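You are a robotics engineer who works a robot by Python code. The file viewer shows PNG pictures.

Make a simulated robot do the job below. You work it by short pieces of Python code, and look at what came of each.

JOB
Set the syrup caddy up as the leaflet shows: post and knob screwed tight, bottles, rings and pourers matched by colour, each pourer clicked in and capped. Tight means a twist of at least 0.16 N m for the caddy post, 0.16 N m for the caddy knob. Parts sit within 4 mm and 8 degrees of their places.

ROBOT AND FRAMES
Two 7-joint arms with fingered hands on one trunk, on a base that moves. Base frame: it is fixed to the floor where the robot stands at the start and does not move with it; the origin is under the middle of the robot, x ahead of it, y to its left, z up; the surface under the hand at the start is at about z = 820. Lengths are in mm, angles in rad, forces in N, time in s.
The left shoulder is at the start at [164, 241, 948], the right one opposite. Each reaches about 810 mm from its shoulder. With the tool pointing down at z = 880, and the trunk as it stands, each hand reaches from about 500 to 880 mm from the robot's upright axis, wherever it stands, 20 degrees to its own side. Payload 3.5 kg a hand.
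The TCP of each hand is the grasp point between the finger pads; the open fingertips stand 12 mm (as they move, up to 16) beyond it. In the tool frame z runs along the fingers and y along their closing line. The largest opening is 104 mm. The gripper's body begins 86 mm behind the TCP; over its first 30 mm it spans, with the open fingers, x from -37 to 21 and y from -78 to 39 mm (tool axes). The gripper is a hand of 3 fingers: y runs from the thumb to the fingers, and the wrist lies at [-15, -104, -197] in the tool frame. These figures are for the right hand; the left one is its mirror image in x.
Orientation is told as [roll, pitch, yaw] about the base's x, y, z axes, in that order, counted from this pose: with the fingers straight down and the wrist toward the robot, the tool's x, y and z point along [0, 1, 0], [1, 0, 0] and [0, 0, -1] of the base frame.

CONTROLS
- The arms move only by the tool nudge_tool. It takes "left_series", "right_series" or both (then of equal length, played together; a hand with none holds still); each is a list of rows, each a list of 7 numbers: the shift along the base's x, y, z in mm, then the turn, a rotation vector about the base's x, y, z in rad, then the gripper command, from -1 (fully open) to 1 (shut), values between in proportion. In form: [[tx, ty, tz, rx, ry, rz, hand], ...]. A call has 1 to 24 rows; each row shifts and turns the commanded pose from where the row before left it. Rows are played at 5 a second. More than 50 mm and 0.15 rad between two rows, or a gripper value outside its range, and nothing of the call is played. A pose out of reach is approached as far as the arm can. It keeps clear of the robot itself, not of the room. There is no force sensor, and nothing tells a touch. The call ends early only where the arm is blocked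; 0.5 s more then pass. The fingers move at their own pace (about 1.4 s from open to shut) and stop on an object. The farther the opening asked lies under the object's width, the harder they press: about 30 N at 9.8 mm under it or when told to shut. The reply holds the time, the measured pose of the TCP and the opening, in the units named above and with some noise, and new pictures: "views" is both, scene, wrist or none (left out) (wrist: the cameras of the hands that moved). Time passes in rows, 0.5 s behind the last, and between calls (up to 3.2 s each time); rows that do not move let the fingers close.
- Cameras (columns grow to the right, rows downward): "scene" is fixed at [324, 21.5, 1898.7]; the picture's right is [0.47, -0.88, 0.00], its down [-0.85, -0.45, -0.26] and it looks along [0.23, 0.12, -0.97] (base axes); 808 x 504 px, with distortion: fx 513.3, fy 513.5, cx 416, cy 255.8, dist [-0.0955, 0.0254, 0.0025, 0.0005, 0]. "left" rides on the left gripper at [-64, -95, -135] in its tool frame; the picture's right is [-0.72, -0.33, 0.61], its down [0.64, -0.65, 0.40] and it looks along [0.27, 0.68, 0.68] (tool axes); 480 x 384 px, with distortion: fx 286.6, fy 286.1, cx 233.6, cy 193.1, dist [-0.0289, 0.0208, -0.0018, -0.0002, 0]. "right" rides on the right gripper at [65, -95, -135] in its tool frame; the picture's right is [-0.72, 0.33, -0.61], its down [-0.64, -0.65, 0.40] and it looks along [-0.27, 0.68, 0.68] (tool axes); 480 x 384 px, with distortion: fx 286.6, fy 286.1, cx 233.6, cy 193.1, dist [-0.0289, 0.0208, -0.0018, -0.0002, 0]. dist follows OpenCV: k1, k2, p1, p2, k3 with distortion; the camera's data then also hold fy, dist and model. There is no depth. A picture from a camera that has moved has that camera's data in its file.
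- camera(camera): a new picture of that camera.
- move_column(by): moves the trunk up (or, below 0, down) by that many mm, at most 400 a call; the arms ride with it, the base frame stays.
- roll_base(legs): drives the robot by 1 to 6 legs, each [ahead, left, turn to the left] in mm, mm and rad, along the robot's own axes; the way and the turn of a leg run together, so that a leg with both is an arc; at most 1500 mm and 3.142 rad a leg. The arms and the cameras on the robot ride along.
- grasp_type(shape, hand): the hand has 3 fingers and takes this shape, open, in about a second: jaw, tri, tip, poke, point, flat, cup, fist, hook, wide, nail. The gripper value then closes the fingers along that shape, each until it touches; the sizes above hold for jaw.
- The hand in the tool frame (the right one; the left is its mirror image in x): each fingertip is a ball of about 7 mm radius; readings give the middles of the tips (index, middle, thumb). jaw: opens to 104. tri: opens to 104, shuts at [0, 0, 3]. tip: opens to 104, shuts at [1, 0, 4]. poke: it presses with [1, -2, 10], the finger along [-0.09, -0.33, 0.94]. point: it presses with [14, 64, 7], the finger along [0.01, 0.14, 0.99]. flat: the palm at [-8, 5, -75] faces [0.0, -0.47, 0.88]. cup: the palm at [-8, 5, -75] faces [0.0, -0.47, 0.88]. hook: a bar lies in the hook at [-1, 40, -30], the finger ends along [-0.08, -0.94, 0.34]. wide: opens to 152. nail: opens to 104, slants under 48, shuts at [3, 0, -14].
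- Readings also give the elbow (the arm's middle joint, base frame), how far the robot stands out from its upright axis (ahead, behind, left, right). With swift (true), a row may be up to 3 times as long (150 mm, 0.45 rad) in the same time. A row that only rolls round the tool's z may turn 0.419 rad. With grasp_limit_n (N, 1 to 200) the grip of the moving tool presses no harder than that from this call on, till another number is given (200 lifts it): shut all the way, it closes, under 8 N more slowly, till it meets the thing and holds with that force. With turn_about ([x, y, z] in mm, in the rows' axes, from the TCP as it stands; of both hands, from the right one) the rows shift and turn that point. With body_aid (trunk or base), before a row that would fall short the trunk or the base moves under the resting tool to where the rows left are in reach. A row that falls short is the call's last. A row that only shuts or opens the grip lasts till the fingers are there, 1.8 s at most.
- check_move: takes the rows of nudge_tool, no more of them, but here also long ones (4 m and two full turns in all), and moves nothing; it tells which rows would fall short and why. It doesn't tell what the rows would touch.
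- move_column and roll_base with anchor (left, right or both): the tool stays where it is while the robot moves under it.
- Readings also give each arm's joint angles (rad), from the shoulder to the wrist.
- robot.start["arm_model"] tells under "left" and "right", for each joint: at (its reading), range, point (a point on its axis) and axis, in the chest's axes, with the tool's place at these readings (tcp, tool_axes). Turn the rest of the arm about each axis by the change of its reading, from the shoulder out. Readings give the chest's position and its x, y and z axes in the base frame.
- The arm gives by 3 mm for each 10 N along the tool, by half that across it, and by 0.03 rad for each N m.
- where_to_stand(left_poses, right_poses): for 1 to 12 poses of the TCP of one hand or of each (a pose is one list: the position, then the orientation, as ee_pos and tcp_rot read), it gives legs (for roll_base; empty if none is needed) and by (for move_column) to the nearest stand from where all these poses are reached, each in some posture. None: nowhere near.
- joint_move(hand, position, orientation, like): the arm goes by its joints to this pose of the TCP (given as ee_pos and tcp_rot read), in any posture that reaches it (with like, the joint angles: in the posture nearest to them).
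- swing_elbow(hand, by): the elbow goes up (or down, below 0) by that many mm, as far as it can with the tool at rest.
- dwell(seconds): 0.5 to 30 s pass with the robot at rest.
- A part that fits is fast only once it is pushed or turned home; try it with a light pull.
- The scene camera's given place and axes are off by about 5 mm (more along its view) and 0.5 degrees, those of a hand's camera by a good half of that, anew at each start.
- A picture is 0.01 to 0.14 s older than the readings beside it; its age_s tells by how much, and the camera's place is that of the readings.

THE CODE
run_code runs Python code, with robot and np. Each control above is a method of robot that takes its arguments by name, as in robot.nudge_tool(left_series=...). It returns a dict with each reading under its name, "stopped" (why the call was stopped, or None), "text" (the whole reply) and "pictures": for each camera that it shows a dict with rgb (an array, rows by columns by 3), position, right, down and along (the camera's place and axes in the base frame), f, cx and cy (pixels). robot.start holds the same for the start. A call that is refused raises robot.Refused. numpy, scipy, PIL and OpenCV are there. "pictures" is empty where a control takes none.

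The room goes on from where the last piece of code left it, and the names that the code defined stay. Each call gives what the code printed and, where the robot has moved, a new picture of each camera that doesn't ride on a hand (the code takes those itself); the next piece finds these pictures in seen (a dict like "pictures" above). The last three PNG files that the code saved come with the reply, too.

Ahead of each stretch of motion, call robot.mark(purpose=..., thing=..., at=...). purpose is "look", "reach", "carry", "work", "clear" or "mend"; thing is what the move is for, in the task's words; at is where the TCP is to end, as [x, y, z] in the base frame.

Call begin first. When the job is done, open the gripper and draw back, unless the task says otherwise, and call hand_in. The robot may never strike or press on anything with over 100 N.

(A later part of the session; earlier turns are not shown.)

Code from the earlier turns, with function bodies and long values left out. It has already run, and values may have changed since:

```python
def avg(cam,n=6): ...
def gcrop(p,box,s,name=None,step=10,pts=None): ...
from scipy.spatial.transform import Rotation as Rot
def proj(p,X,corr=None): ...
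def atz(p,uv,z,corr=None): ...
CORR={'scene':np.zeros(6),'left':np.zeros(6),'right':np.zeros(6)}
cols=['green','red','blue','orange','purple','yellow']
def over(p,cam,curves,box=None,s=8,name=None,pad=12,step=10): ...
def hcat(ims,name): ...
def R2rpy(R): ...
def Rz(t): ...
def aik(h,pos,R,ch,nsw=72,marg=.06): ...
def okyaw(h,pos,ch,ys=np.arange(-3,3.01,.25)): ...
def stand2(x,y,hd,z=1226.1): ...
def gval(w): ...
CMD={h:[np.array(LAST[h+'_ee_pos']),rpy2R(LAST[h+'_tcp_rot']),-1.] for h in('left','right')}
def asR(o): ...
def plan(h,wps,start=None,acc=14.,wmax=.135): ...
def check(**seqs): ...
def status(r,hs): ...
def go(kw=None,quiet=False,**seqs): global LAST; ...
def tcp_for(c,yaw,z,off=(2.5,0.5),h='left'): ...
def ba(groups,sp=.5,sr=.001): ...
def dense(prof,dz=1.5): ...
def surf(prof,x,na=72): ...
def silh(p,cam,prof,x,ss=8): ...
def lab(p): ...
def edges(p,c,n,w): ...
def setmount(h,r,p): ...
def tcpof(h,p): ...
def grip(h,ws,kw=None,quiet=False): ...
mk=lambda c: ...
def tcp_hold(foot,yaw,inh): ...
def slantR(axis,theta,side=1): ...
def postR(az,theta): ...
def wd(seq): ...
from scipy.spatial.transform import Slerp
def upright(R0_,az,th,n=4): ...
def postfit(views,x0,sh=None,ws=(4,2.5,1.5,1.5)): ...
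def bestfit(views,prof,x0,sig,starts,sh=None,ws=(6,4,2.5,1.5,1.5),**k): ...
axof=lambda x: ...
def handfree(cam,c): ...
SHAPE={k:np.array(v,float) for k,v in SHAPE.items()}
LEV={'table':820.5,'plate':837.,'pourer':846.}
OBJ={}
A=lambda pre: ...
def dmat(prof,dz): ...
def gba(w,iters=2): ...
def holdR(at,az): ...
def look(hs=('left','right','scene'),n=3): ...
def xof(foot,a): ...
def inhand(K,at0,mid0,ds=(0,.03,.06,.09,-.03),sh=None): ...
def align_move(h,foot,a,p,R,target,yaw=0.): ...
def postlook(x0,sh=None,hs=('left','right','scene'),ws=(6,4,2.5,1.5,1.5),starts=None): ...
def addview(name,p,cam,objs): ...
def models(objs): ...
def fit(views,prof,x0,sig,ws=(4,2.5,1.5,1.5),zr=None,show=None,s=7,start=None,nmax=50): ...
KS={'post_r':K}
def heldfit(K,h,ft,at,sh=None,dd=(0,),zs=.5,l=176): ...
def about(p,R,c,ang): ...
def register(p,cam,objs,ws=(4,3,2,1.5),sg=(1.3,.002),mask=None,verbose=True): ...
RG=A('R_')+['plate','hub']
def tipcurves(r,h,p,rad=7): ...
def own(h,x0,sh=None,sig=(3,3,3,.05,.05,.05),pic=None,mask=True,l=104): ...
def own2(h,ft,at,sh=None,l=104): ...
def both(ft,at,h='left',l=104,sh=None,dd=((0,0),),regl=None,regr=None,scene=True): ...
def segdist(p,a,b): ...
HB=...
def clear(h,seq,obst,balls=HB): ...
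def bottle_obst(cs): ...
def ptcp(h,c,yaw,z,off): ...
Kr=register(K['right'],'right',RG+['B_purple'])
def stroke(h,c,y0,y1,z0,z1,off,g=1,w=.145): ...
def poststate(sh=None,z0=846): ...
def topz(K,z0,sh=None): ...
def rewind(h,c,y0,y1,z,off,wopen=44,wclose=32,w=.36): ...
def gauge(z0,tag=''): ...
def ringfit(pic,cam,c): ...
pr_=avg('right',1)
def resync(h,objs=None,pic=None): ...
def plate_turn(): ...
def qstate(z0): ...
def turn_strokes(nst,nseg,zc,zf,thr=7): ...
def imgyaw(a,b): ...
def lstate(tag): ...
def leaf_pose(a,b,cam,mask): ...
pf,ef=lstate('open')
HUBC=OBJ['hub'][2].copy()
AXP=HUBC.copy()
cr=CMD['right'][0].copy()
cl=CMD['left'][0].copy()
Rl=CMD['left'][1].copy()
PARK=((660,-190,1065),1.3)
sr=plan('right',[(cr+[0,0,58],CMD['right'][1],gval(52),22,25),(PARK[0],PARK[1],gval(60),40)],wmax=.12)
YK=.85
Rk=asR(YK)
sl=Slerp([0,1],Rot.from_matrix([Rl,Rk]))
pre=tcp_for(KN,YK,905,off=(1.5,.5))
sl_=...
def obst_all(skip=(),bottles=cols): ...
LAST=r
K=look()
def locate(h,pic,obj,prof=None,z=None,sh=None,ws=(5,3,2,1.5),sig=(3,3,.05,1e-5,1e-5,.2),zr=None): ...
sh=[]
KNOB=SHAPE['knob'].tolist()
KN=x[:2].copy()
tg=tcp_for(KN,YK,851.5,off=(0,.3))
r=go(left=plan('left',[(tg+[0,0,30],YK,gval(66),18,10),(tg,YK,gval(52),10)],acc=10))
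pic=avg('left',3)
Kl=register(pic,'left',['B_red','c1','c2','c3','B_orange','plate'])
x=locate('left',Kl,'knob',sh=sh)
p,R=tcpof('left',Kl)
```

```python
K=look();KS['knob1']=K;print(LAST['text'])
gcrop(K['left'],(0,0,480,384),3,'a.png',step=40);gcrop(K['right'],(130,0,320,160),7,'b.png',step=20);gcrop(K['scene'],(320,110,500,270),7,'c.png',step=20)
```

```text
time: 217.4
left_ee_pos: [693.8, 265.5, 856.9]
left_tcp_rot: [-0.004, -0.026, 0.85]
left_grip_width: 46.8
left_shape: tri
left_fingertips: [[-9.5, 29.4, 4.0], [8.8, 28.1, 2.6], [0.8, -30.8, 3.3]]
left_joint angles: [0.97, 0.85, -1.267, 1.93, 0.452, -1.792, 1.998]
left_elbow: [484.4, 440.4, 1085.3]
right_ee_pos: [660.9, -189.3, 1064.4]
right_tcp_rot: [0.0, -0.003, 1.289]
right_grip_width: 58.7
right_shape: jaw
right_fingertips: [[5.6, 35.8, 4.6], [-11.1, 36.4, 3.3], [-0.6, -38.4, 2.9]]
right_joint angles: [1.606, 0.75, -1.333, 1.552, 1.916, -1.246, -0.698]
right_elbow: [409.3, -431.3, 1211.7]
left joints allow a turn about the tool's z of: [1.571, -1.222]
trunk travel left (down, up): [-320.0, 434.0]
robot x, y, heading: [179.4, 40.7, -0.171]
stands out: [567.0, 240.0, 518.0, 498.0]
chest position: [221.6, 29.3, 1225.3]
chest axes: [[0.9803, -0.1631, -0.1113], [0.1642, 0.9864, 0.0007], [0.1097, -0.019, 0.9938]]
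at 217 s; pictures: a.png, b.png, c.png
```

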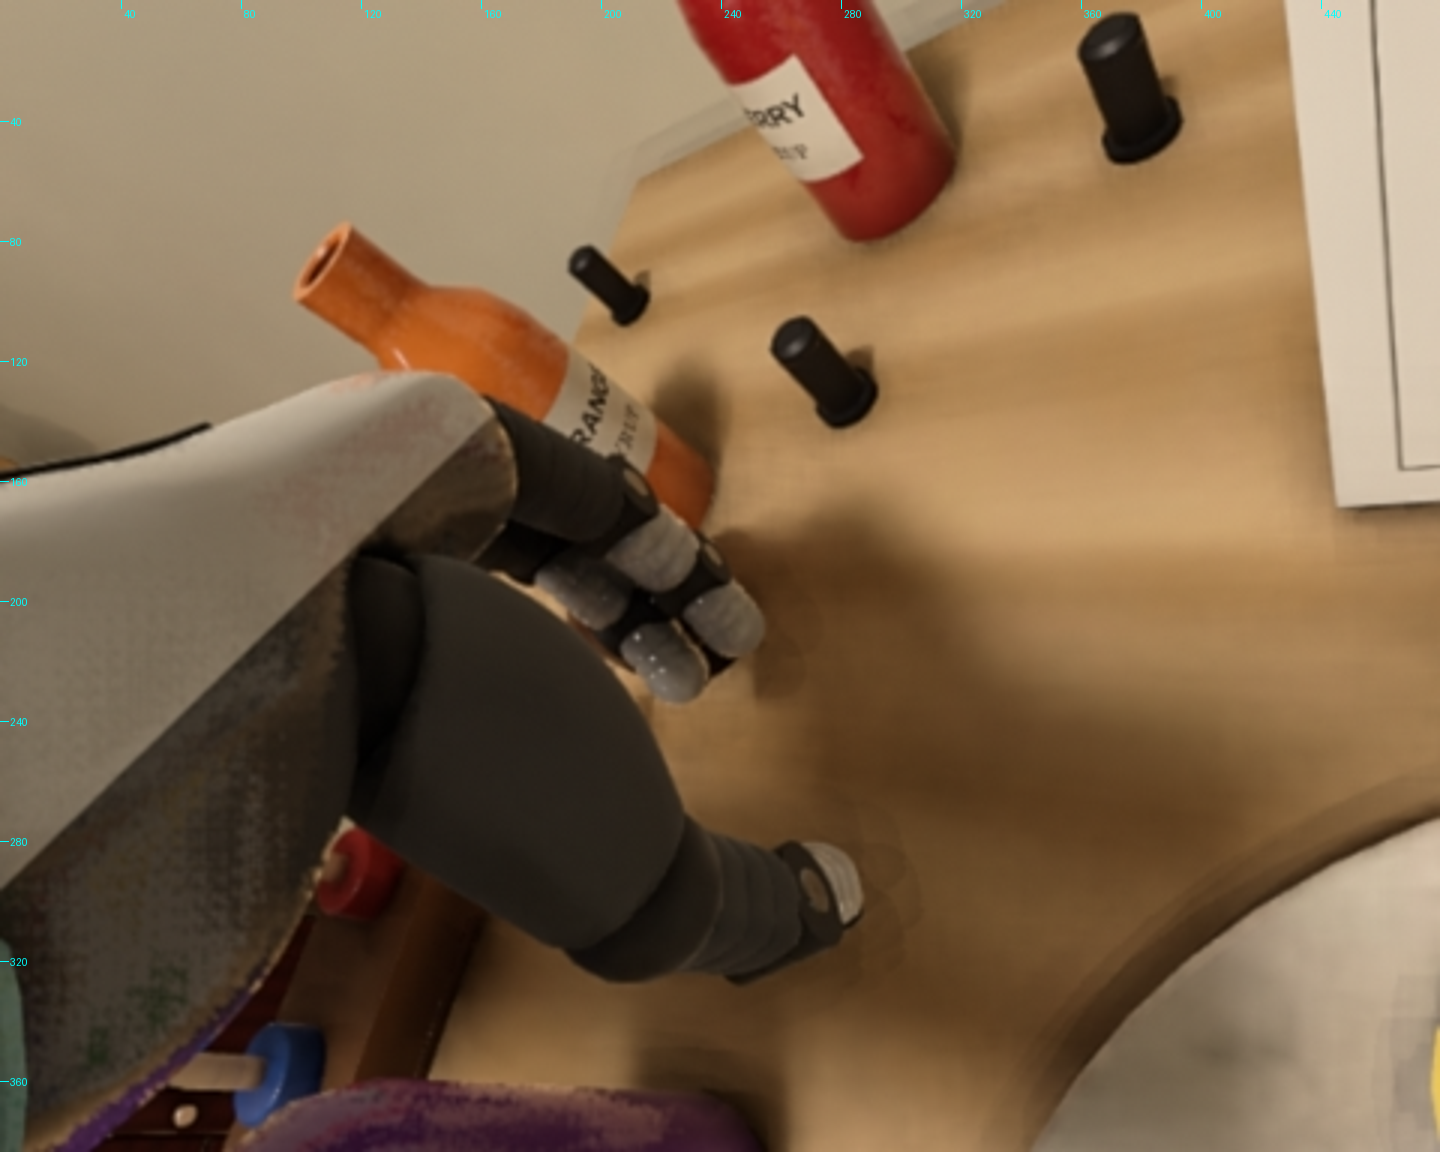

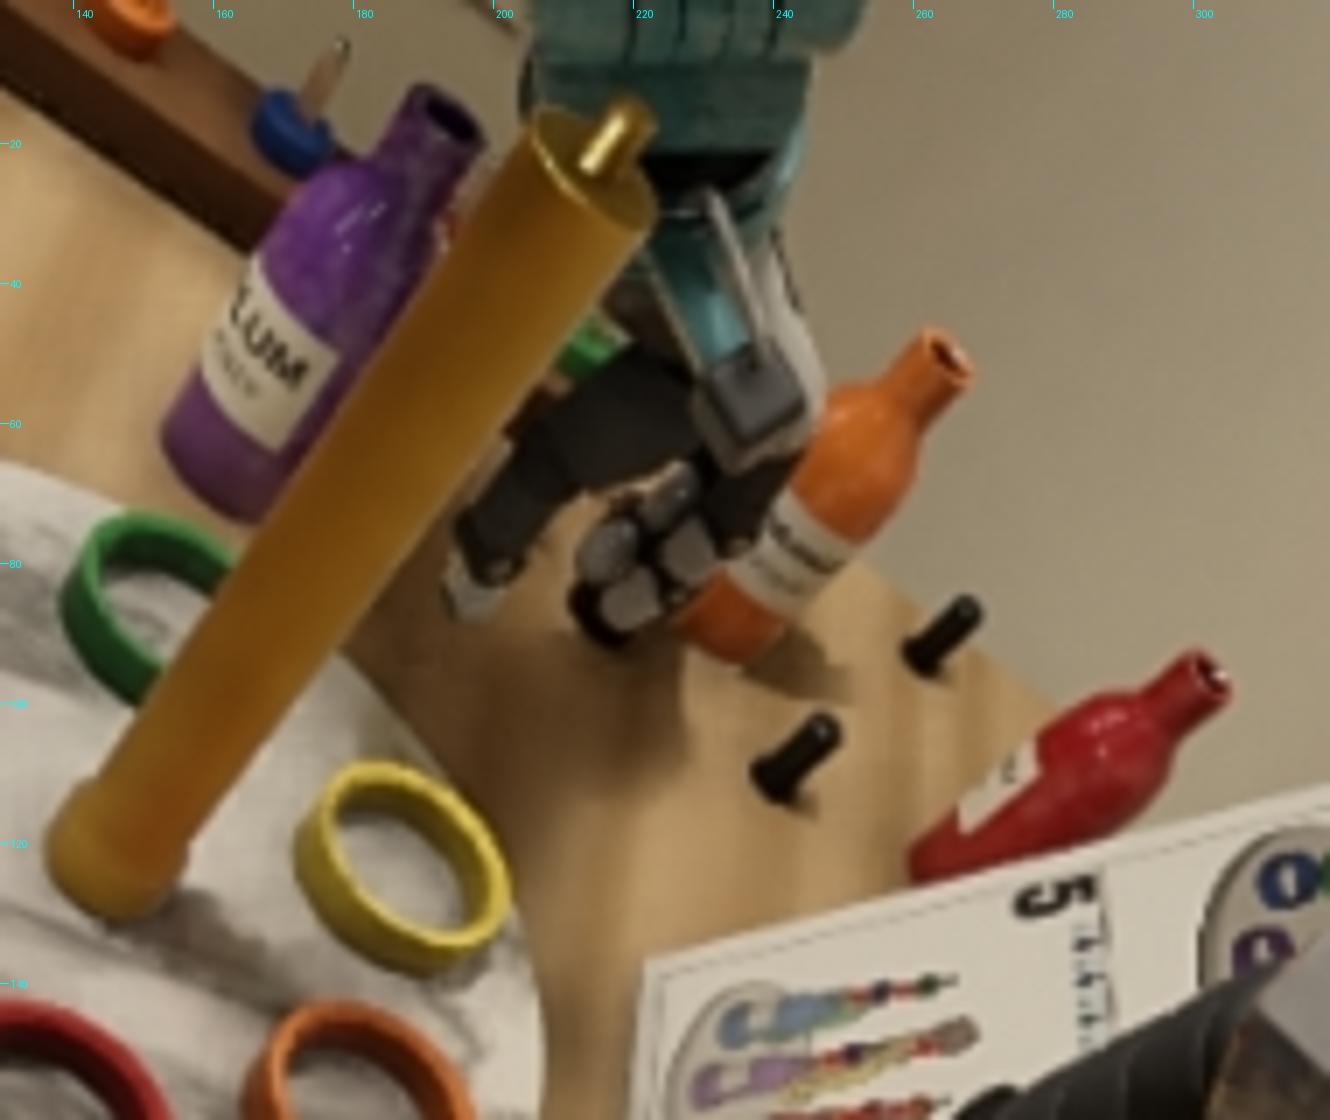

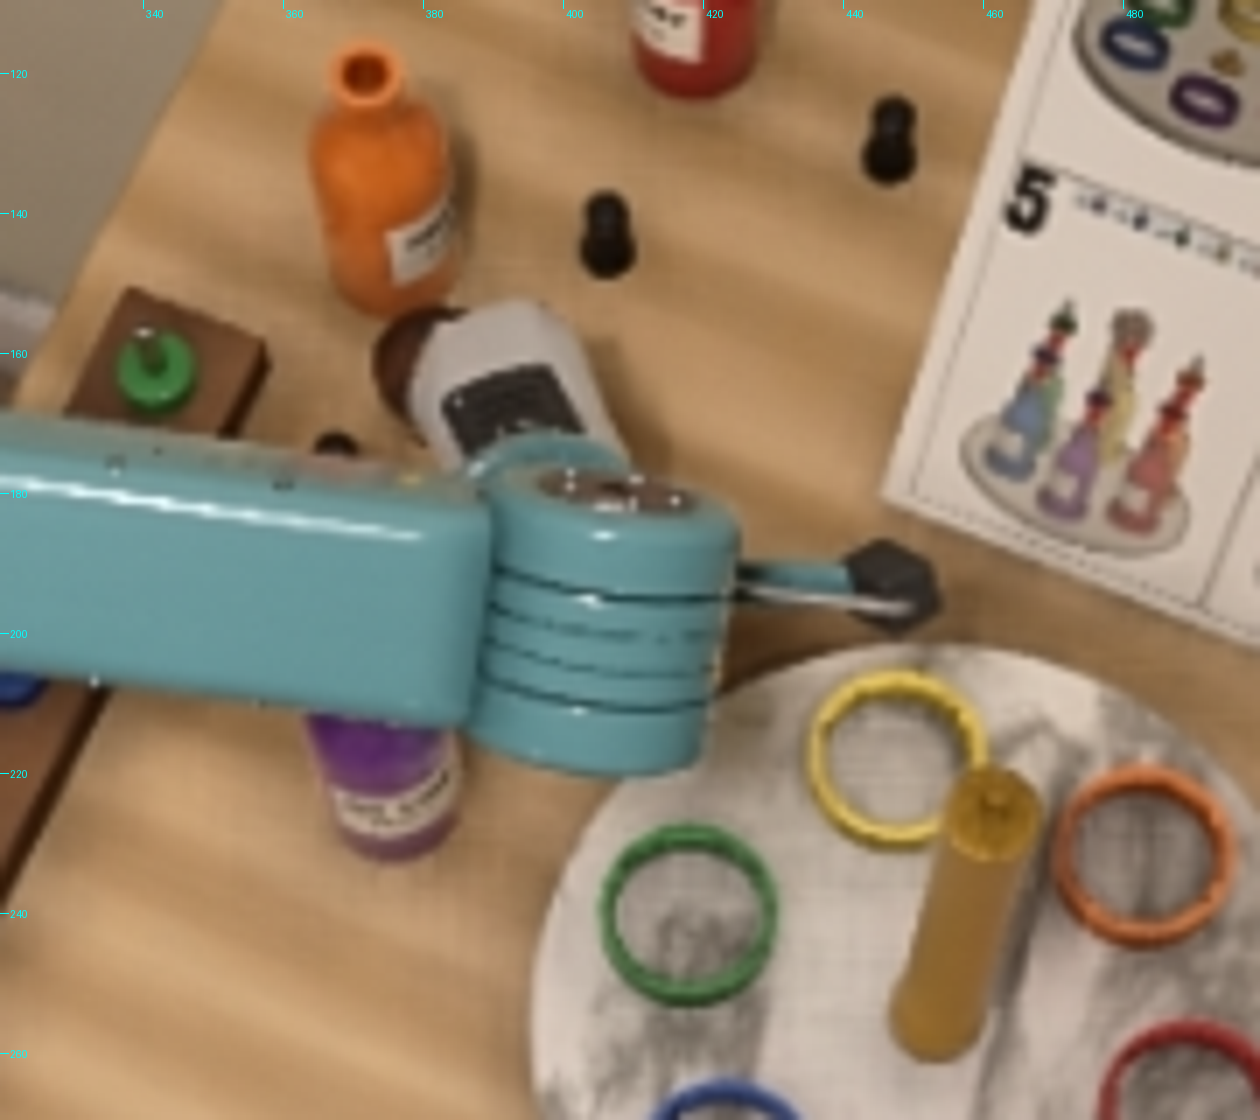

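```python
import inspect
pl=avg('left',2);ps=avg('scene',3);pr=avg('right',2)
gcrop(pl,(0,0,480,384),2,'a.png',step=40)
gcrop(ps,(330,110,450,230),7,'b.png',step=10)
gcrop(pr,(0,0,480,384),2,'c.png',step=40)
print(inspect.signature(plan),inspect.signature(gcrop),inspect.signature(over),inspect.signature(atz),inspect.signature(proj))
print(LAST['text'])
```

```text
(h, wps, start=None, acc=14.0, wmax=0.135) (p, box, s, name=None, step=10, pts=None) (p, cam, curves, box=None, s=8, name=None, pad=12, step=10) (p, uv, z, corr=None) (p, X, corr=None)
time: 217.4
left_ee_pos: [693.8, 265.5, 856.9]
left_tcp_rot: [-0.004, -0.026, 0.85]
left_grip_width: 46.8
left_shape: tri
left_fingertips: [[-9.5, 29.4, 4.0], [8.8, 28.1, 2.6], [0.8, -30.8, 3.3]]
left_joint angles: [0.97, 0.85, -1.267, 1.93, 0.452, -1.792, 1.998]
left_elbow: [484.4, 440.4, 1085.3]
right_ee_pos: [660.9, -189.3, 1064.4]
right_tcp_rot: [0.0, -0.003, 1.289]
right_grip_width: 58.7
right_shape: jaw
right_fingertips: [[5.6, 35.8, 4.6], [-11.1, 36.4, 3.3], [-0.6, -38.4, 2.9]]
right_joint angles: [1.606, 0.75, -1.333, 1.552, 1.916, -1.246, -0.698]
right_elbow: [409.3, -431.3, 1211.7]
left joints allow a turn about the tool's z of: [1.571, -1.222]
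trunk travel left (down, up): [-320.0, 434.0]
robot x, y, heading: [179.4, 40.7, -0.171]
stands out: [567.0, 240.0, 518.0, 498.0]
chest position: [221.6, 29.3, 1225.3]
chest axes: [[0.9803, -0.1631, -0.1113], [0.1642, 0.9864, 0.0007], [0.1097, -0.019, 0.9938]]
at 217 s; pictures: a.png, b.png, c.png
```

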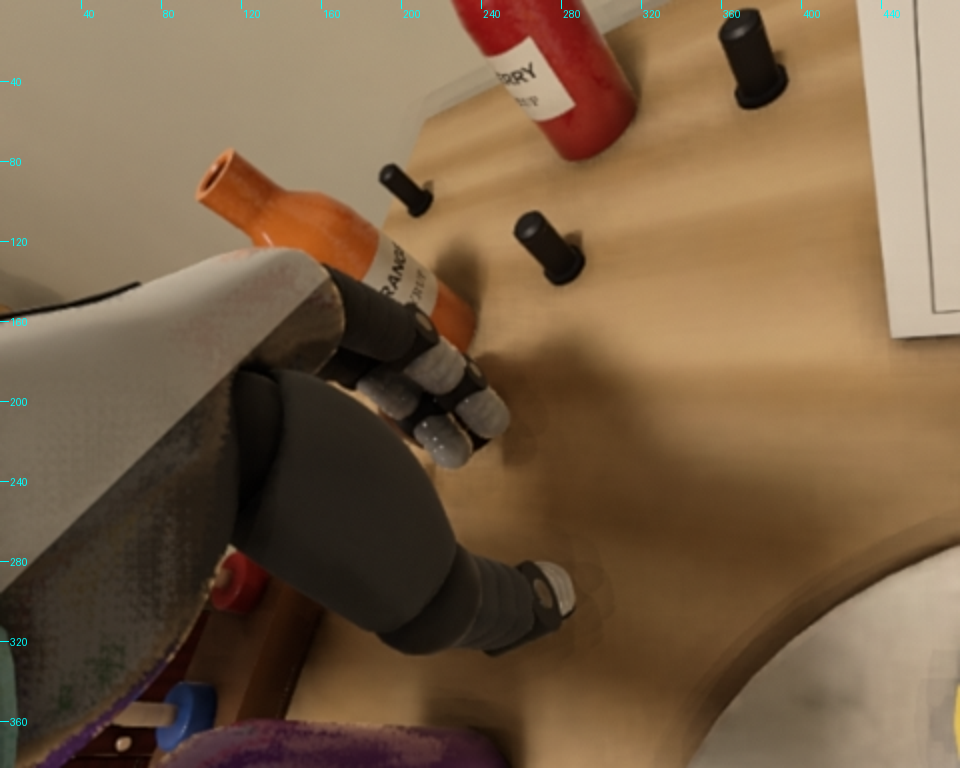

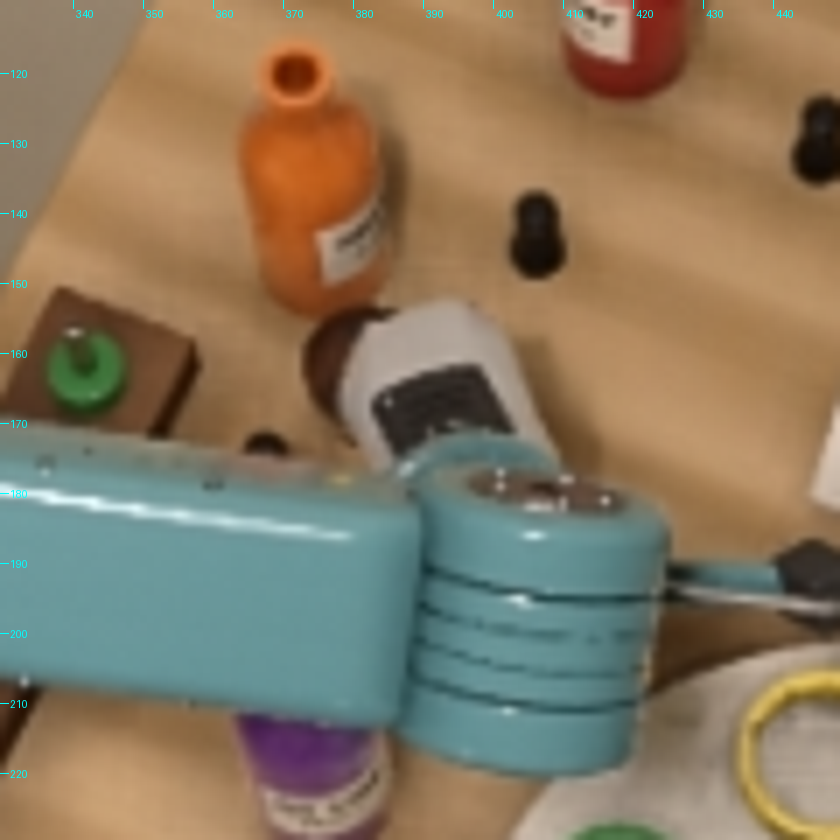

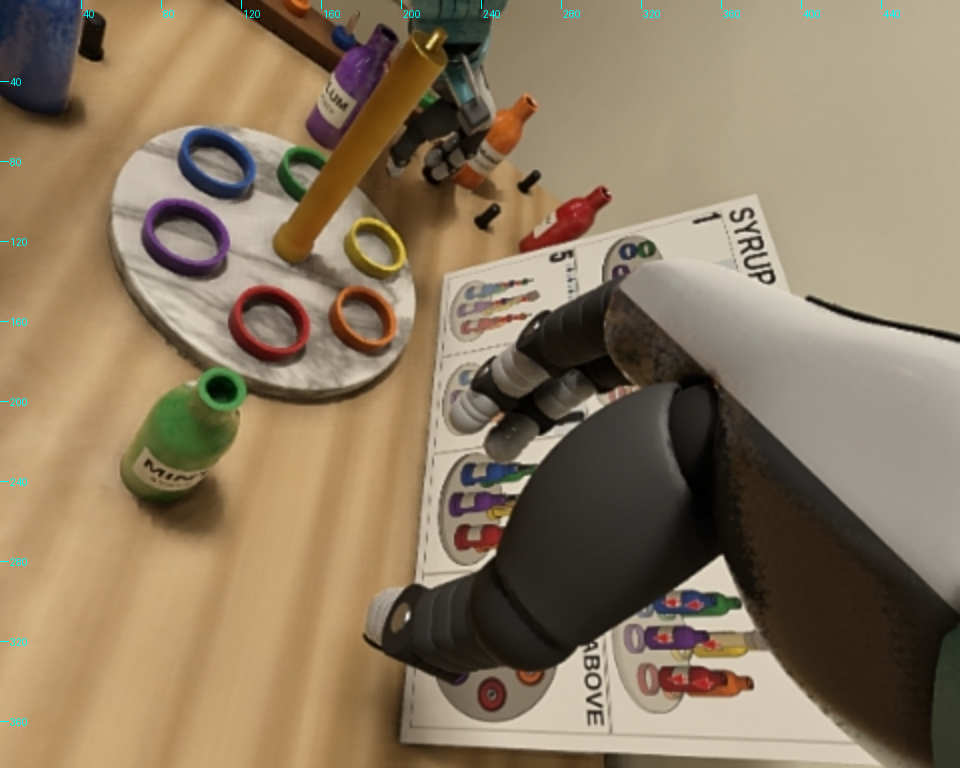

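```python
pr=avg('right',5);pl=avg('left',4)
gcrop(pr,(180,20,290,120),9,'a.png',step=10)
gcrop(pl,(150,130,290,260),7,'b.png',step=10)
print(proj(ps,np.array([[692.3,267.3,850.]]),CORR['scene']),[atz(ps,(382,162),z,CORR['scene']) for z in (850,880,910)])
print(proj(pr,np.array([[692.3,267.3,850.],[735,330,850]]),CORR['right']),proj(pl,np.array([[692.3,267.3,850.],[735,330,850]]),CORR['left']))
```

```text
[[395.77 185.63]] [array([727.52, 322.52, 850.  ]), array([716.08, 313.98, 880.  ]), array([704.63, 305.44, 910.  ])]
[[206.31  83.48]
 [226.33  79.07]] [[251.69 254.14]
 [210.27 186.94]]
at 217 s; pictures: a.png, b.png
```

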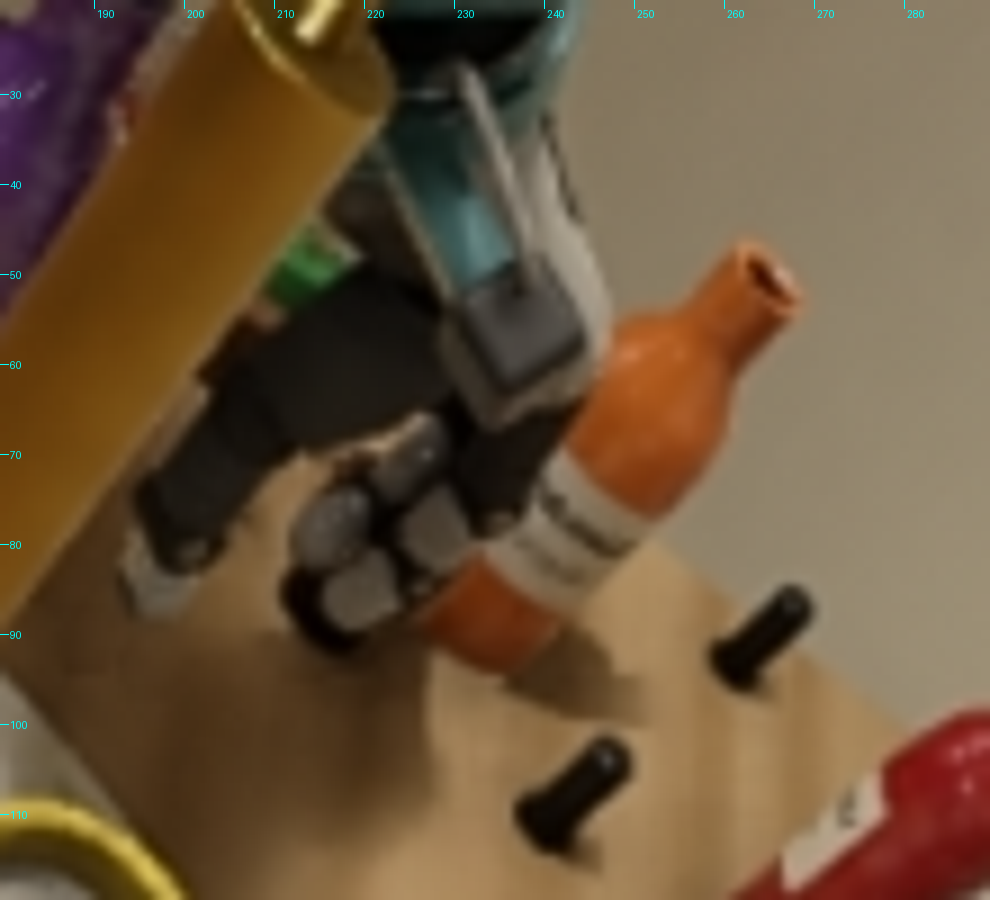

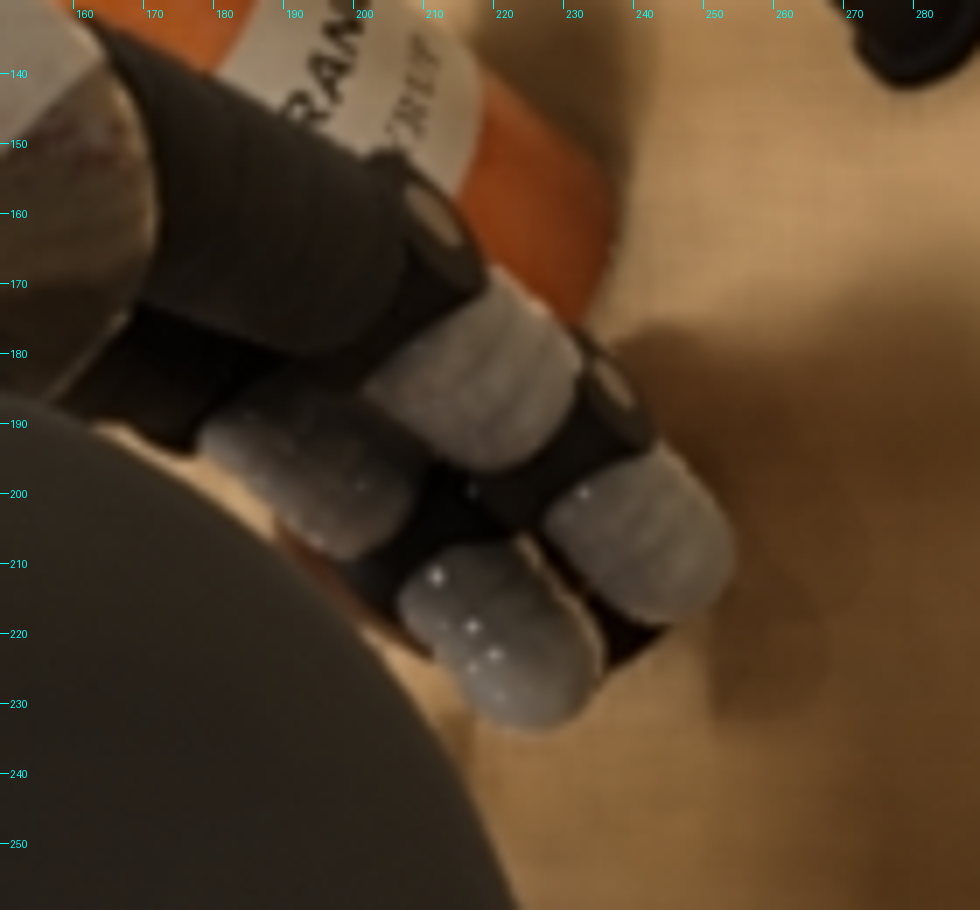

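```python
p0,R0_,g0=CMD['left']
tgt=p0+[0,0,56]
robot.mark(purpose='mend',thing='caddy knob',at=[float(v) for v in tgt])
seq=plan('left',[(p0+[0,0,14],R0_,g0,7,0),(tgt,R0_,g0,22)])
r=go(left=seq,kw=dict(grasp_limit_n=12))
pl=avg('left',4);ps=avg('scene',4);pr=avg('right',4)
gcrop(pl,(120,100,400,384),3.4,'a.png',step=20)
gcrop(ps,(330,110,450,230),7,'b.png',step=10)
gcrop(pr,(180,20,290,120),9,'c.png',step=10)
```

```text
t=219.2 left pos [693.9, 267.4, 907.4] rot [-0.001, -0.003, 0.85] err [ 1.8  0.3 -0.1] mrad [ 2. -3. -0.] w 51.9 q [1.031, 0.887, -1.185, 2.021, 0.555, -1.894, 1.948] elb [487.9, 450.1, 1105.9]
at 219 s; pictures: scene, a.png, b.png, c.png
```

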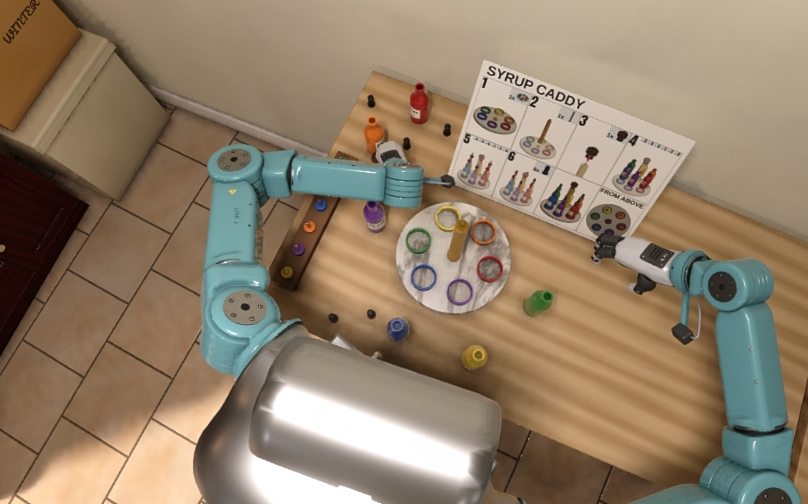

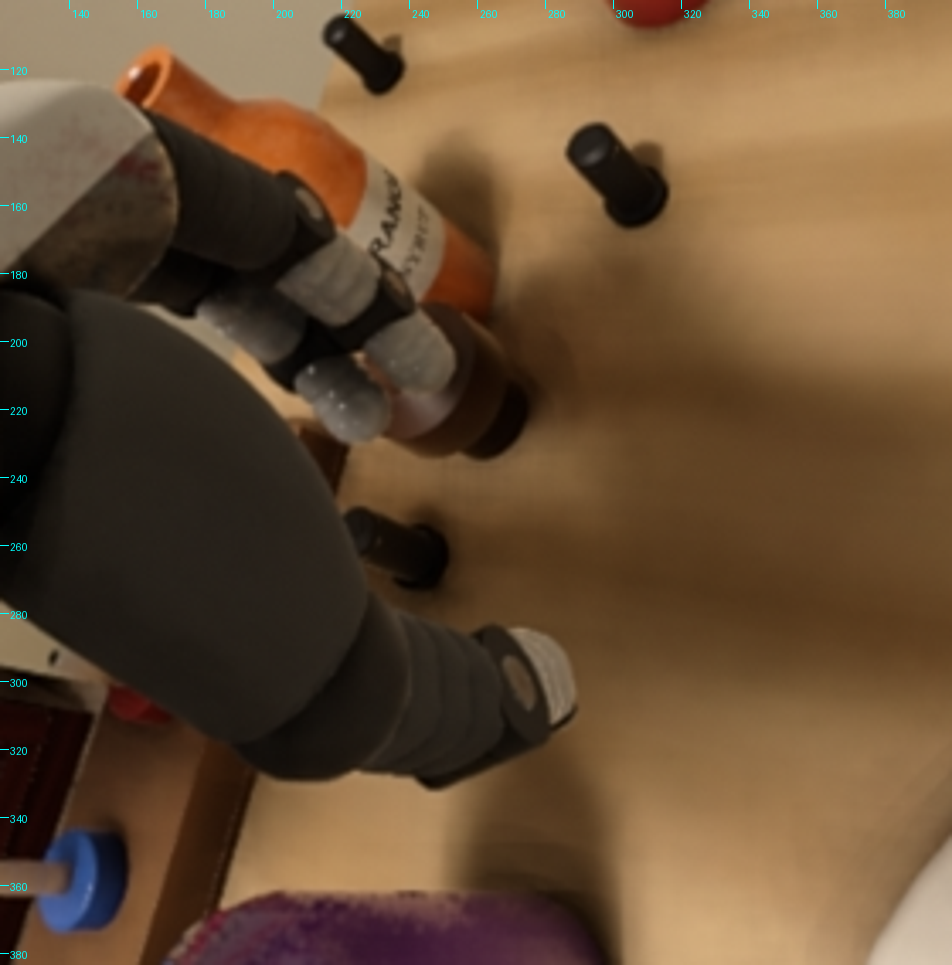

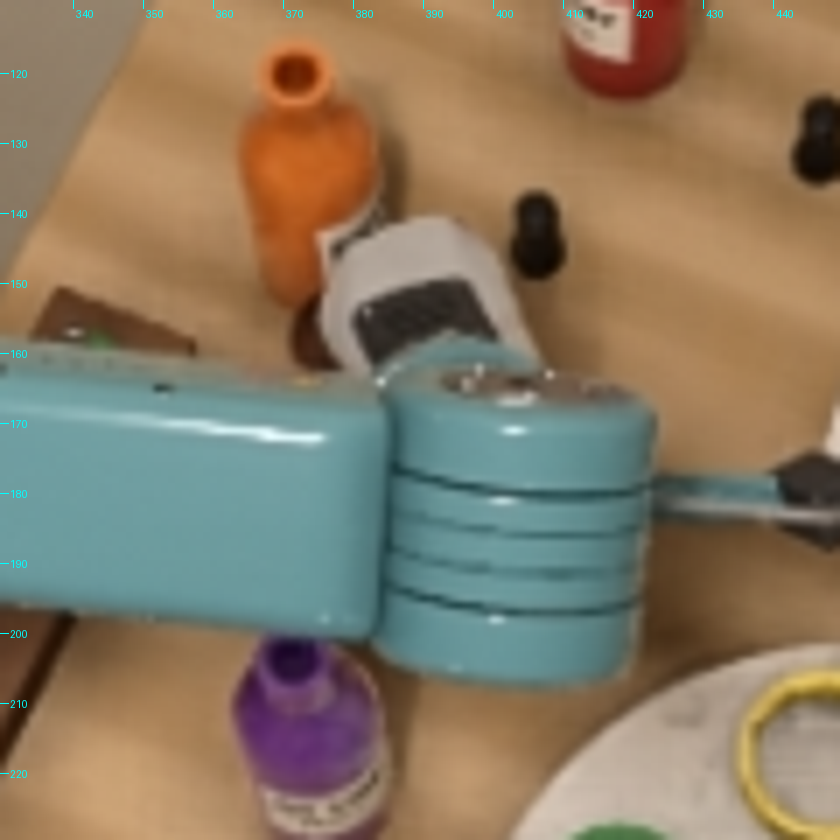

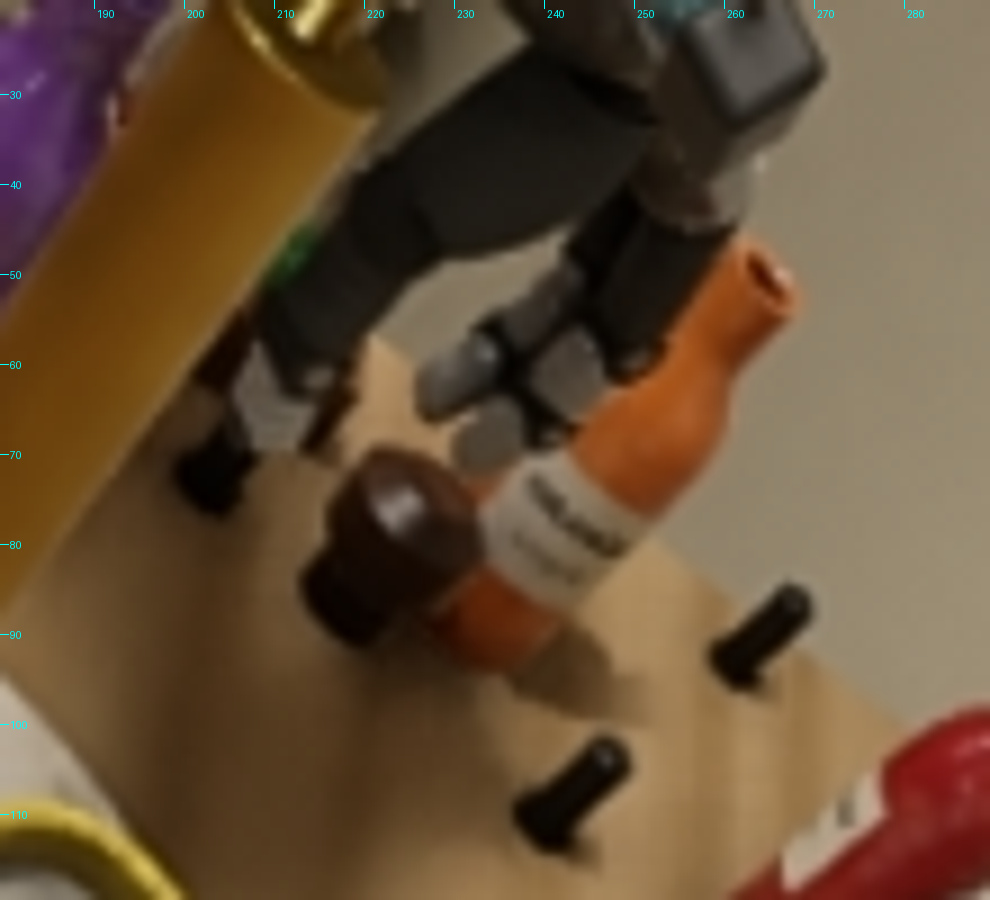

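```python
print(OBJ['knob'],LEV,{k:v.tolist() for k,v in SHAPE.items()})
plr=register(pl,'left',['B_red','c1','c2','c3','plate'])
prr=register(pr,'right',RG+['B_green','c2','c1'])
print(atz(prr,(217,86),820,CORR['right']),atz(plr,(262,222),820,CORR['left']))
sh=[]
mL=lambda c:(c[:,0]>250)|(c[:,1]>228)
x,n,e=fit([(plr,'left',mL),(prr,'right')],KNOB,[730,325,820],(6,6,.05,1e-5,1e-5,.2),ws=(6,4,2.5,1.5),show=sh);print(x,n,e)
x2=locate('left',plr,'c4',sh=sh);x3=locate('left',plr,'B_orange',sh=sh)
hcat(sh,'a.png')
# what happened to the path
print([np.round(s[0]).tolist() for s in seq])
```

```text
['knob', 'table', array([691.73, 266.67])] {'table': np.float64(819.9718089757421), 'plate': np.float64(839.1350746644345), 'pourer': np.float64(841.4769875091871)} {'ring': [[27.25134794953498, 5.204237706990784e-07], [27.319147524472776, 15.602625303003743]], 'bottle': [[21.348815821628612, 6.13885585553333e-06], [21.294657528935176, 0.8718437482495218], [21.40880560668503, 77.99658238495957], [19.008278769634327, 89.1836135876262], [10.357562785937894, 101.70407137211079], [11.007900511534679, 123.21303810931936]], 'post': [[14.861028300785184, -1.467374446589255e-06], [14.662345110046349, 13.999852500497738], [12.197244260287595, 15.07930845165005], [12.31661791775385, 199.1140134194164], [3.3808659253796116, 199.95681694285898], [3.3184924943643734, 210.51882702041266]], 'cap': [[9.009328331177253, -1.165457326968591e-06], [9.131253450453574, 3.332213822001247], [6.699296897666153, 6.673416159795711], [6.602507960935953, 30.56875163034223]], 'plate': [[124.51955985636737, -2.514485888109818e-07], [124.22369665723996, 17.683000088834582]], 'pourer': [[10.109696248860693, -2.647369870385996e-06], [12.275491513757416, 13.197333532276799], [4.393409881330113, 9.917258836606333],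 [3.4860175841200407, 35.037309290643755]], 'knob': [[13.23200786243782, -2.8418679181764587e-06], [12.24678249539978, 13.775726019101572], [18.614105997132786, 20.424280415277856], [19.72324020426716, 37.04196752395388], [14.108945589592224, 41.87984460582685], [5.010146044096211, 44.04023793125432]], 'hub': [[12.808612388321327, -1.9325035149307685e-06], [12.844541385134065, 3.494273101557609], [3.5, 2.0], [3.836595171059941, 14.079416115132073]]}
reg left shift [ 1.22 -0.98  0.7 ] mrad [-1.53 -1.4  -0.82] n 475 med 0.19
reg right shift [ 0.5   1.05 -0.26] mrad [-2.07 -0.72 -1.57] n 1149 med 0.20
[729.53 332.18 820.  ] [730.85 330.87 820.  ]
[730.95 329.42 820.01  -0.    -0.     0.06] [55, 49] 0.2197896919744693
c4 [686.65 335.92 819.97] [ 0.38 -0.5 ] [25] 0.1
B_orange [764.87 361.05 819.97] [-0.04 -1.31] [75] 0.35
[[692.0, 267.0, 856.0], [692.0, 267.0, 862.0], [692.0, 267.0, 869.0], [692.0, 267.0, 886.0], [692.0, 267.0, 902.0], [692.0, 267.0, 908.0]]
at 219 s; pictures: a.png
```

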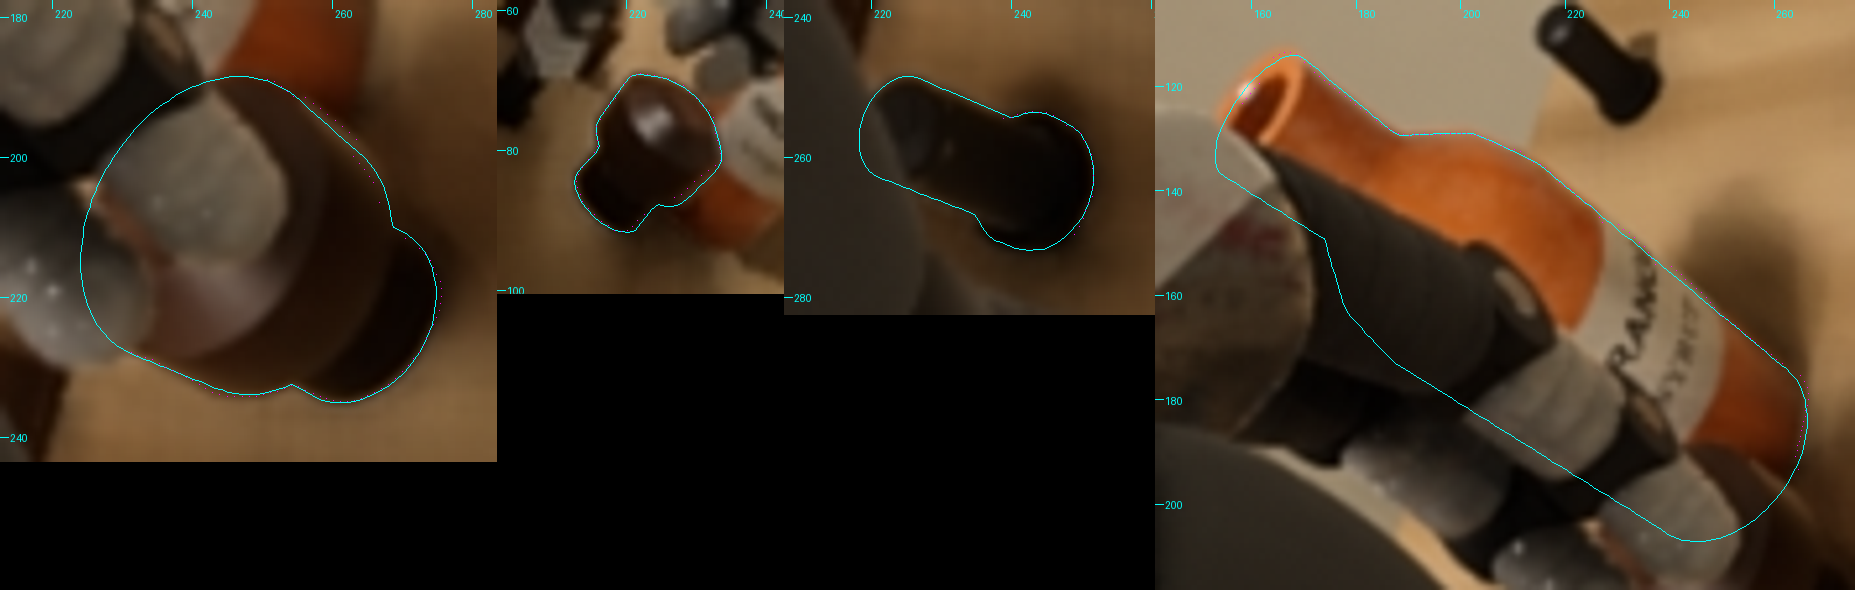

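```python
OBJ['knob'][2]=np.array([731.0,329.4])
G=list(globals().items())
for k,v in G[-140:]:
    if isinstance(v,dict) and 'rgb' in v: print('pic',k,np.round(v['position']),v['rgb'].shape)
    elif isinstance(v,list) and len(v)>2 and isinstance(v[0],tuple) and len(v[0])==3 and isinstance(v[0][0],np.ndarray) and v[0][0].shape==(3,):
        print('seq',k,len(v),np.round(v[0][0]),np.round(v[-1][0]))
print(HB)
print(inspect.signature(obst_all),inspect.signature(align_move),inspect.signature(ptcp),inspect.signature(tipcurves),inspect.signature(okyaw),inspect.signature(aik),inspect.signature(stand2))
```

```text
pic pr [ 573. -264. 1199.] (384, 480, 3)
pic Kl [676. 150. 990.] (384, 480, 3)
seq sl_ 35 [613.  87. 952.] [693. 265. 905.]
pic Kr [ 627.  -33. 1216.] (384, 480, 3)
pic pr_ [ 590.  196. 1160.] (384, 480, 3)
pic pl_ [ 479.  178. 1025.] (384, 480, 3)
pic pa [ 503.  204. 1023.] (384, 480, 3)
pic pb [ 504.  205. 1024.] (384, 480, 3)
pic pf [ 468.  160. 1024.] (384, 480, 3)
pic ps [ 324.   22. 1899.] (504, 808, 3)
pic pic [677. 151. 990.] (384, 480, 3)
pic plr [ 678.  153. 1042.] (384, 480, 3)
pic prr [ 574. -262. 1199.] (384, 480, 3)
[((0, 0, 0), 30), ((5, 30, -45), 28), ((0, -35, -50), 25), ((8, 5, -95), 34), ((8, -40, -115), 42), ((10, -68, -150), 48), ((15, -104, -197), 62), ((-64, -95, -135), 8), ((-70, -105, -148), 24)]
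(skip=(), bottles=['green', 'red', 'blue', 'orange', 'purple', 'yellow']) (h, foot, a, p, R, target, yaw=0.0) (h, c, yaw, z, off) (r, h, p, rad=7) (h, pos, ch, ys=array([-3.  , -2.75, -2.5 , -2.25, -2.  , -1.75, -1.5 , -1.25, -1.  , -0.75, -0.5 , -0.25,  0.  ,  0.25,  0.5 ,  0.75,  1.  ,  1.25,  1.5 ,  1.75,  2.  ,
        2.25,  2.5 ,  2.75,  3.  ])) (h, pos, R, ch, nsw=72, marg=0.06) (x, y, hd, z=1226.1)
at 219 s; pictures: none, as the robot has not moved
```

```python
for q,Q,g in sl_[8:]:print(np.round(q),np.round(R2rpy(Q),2),round((1-g)*52))
ims=[gcrop(Kl,(0,0,480,384),1.5,step=40),gcrop(Kr,(0,0,480,384),1.5,step=40)]
hcat(ims,'a.png')
ims=[gcrop(pf,(0,0,480,384),1.5,step=40),gcrop(pr_,(0,0,480,384),1.5,step=40)]
hcat(ims,'b.png')
print([k for k,v in G[-60:]])
```

```text
[ 614.   95. 1002.] [-1.51  0.    0.12] 60
[ 615.  112. 1011.] [-1.47  0.02  0.13] 60
[ 616.  132. 1017.] [-1.43  0.03  0.15] 60
[ 619.  149. 1021.] [-1.38  0.05  0.17] 60
[ 624.  159. 1022.] [-1.3   0.07  0.21] 61
[ 629.  167. 1022.] [-1.23  0.09  0.24] 61
[ 634.  176. 1021.] [-1.16  0.11  0.28] 61
[ 639.  185. 1021.] [-1.08  0.12  0.31] 62
[ 644.  194. 1021.] [-1.    0.13  0.35] 62
[ 649.  202. 1021.] [-0.93  0.14  0.39] 63
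[ 654.  211. 1020.] [-0.85  0.15  0.43] 63
[ 659.  219. 1020.] [-0.77  0.15  0.47] 63
[ 663.  226. 1018.] [-0.7   0.15  0.51] 64
[ 667.  232. 1014.] [-0.63  0.14  0.55] 64
[ 670.  236. 1010.] [-0.56  0.14  0.59] 64
[ 673.  240. 1005.] [-0.49  0.13  0.62] 64
[ 675.  243. 1000.] [-0.42  0.12  0.66] 64
[678. 247. 994.] [-0.35  0.11  0.69] 64
[681. 250. 989.] [-0.29  0.09  0.72] 64
[683. 253. 984.] [-0.22  0.07  0.75] 64
[686. 257. 978.] [-0.16  0.06  0.78] 64
[689. 260. 973.] [-0.1   0.03  0.81] 64
[691. 263. 966.] [-0.03  0.01  0.84] 64
[692. 265. 944.] [-0.    0.    0.85] 64
[693. 265. 924.] [0.   0.   0.85] 64
[693. 265. 910.] [0.   0.   0.85] 64
[693. 265. 905.] [0.   0.   0.85] 64
['AXP0', 'rewind', 'zc', 'gauge', 'zf', 'ring0', 'ZF', 'ys', 'j', 'rg', 'ye', 'ringfit', 'pr_', 'resync', 'plate_turn', 'qstate', 'pt', 'turn_strokes', 'pl_', 'K2', 'imgyaw', 'lstate', 'leaf_pose', 'pa', 'ea', 'pb', 'eb', 'm', 'f', 'g2', 'd0', 'd1', 'daz', 'p0', 'R0_', 'pf', 'ef', 'ps', 'es', 'PIC', 'pic', 'e_', 'kn', 'cr', 'cl', 'PARK', 'KN', 'YK', 'Rk', 'obst_all', 'locate', 'KNOB', 'inspect', 'g0', 'tgt', 'plr', 'prr', 'mL', 'x2', 'x3']
at 219 s; pictures: a.png, b.png
```

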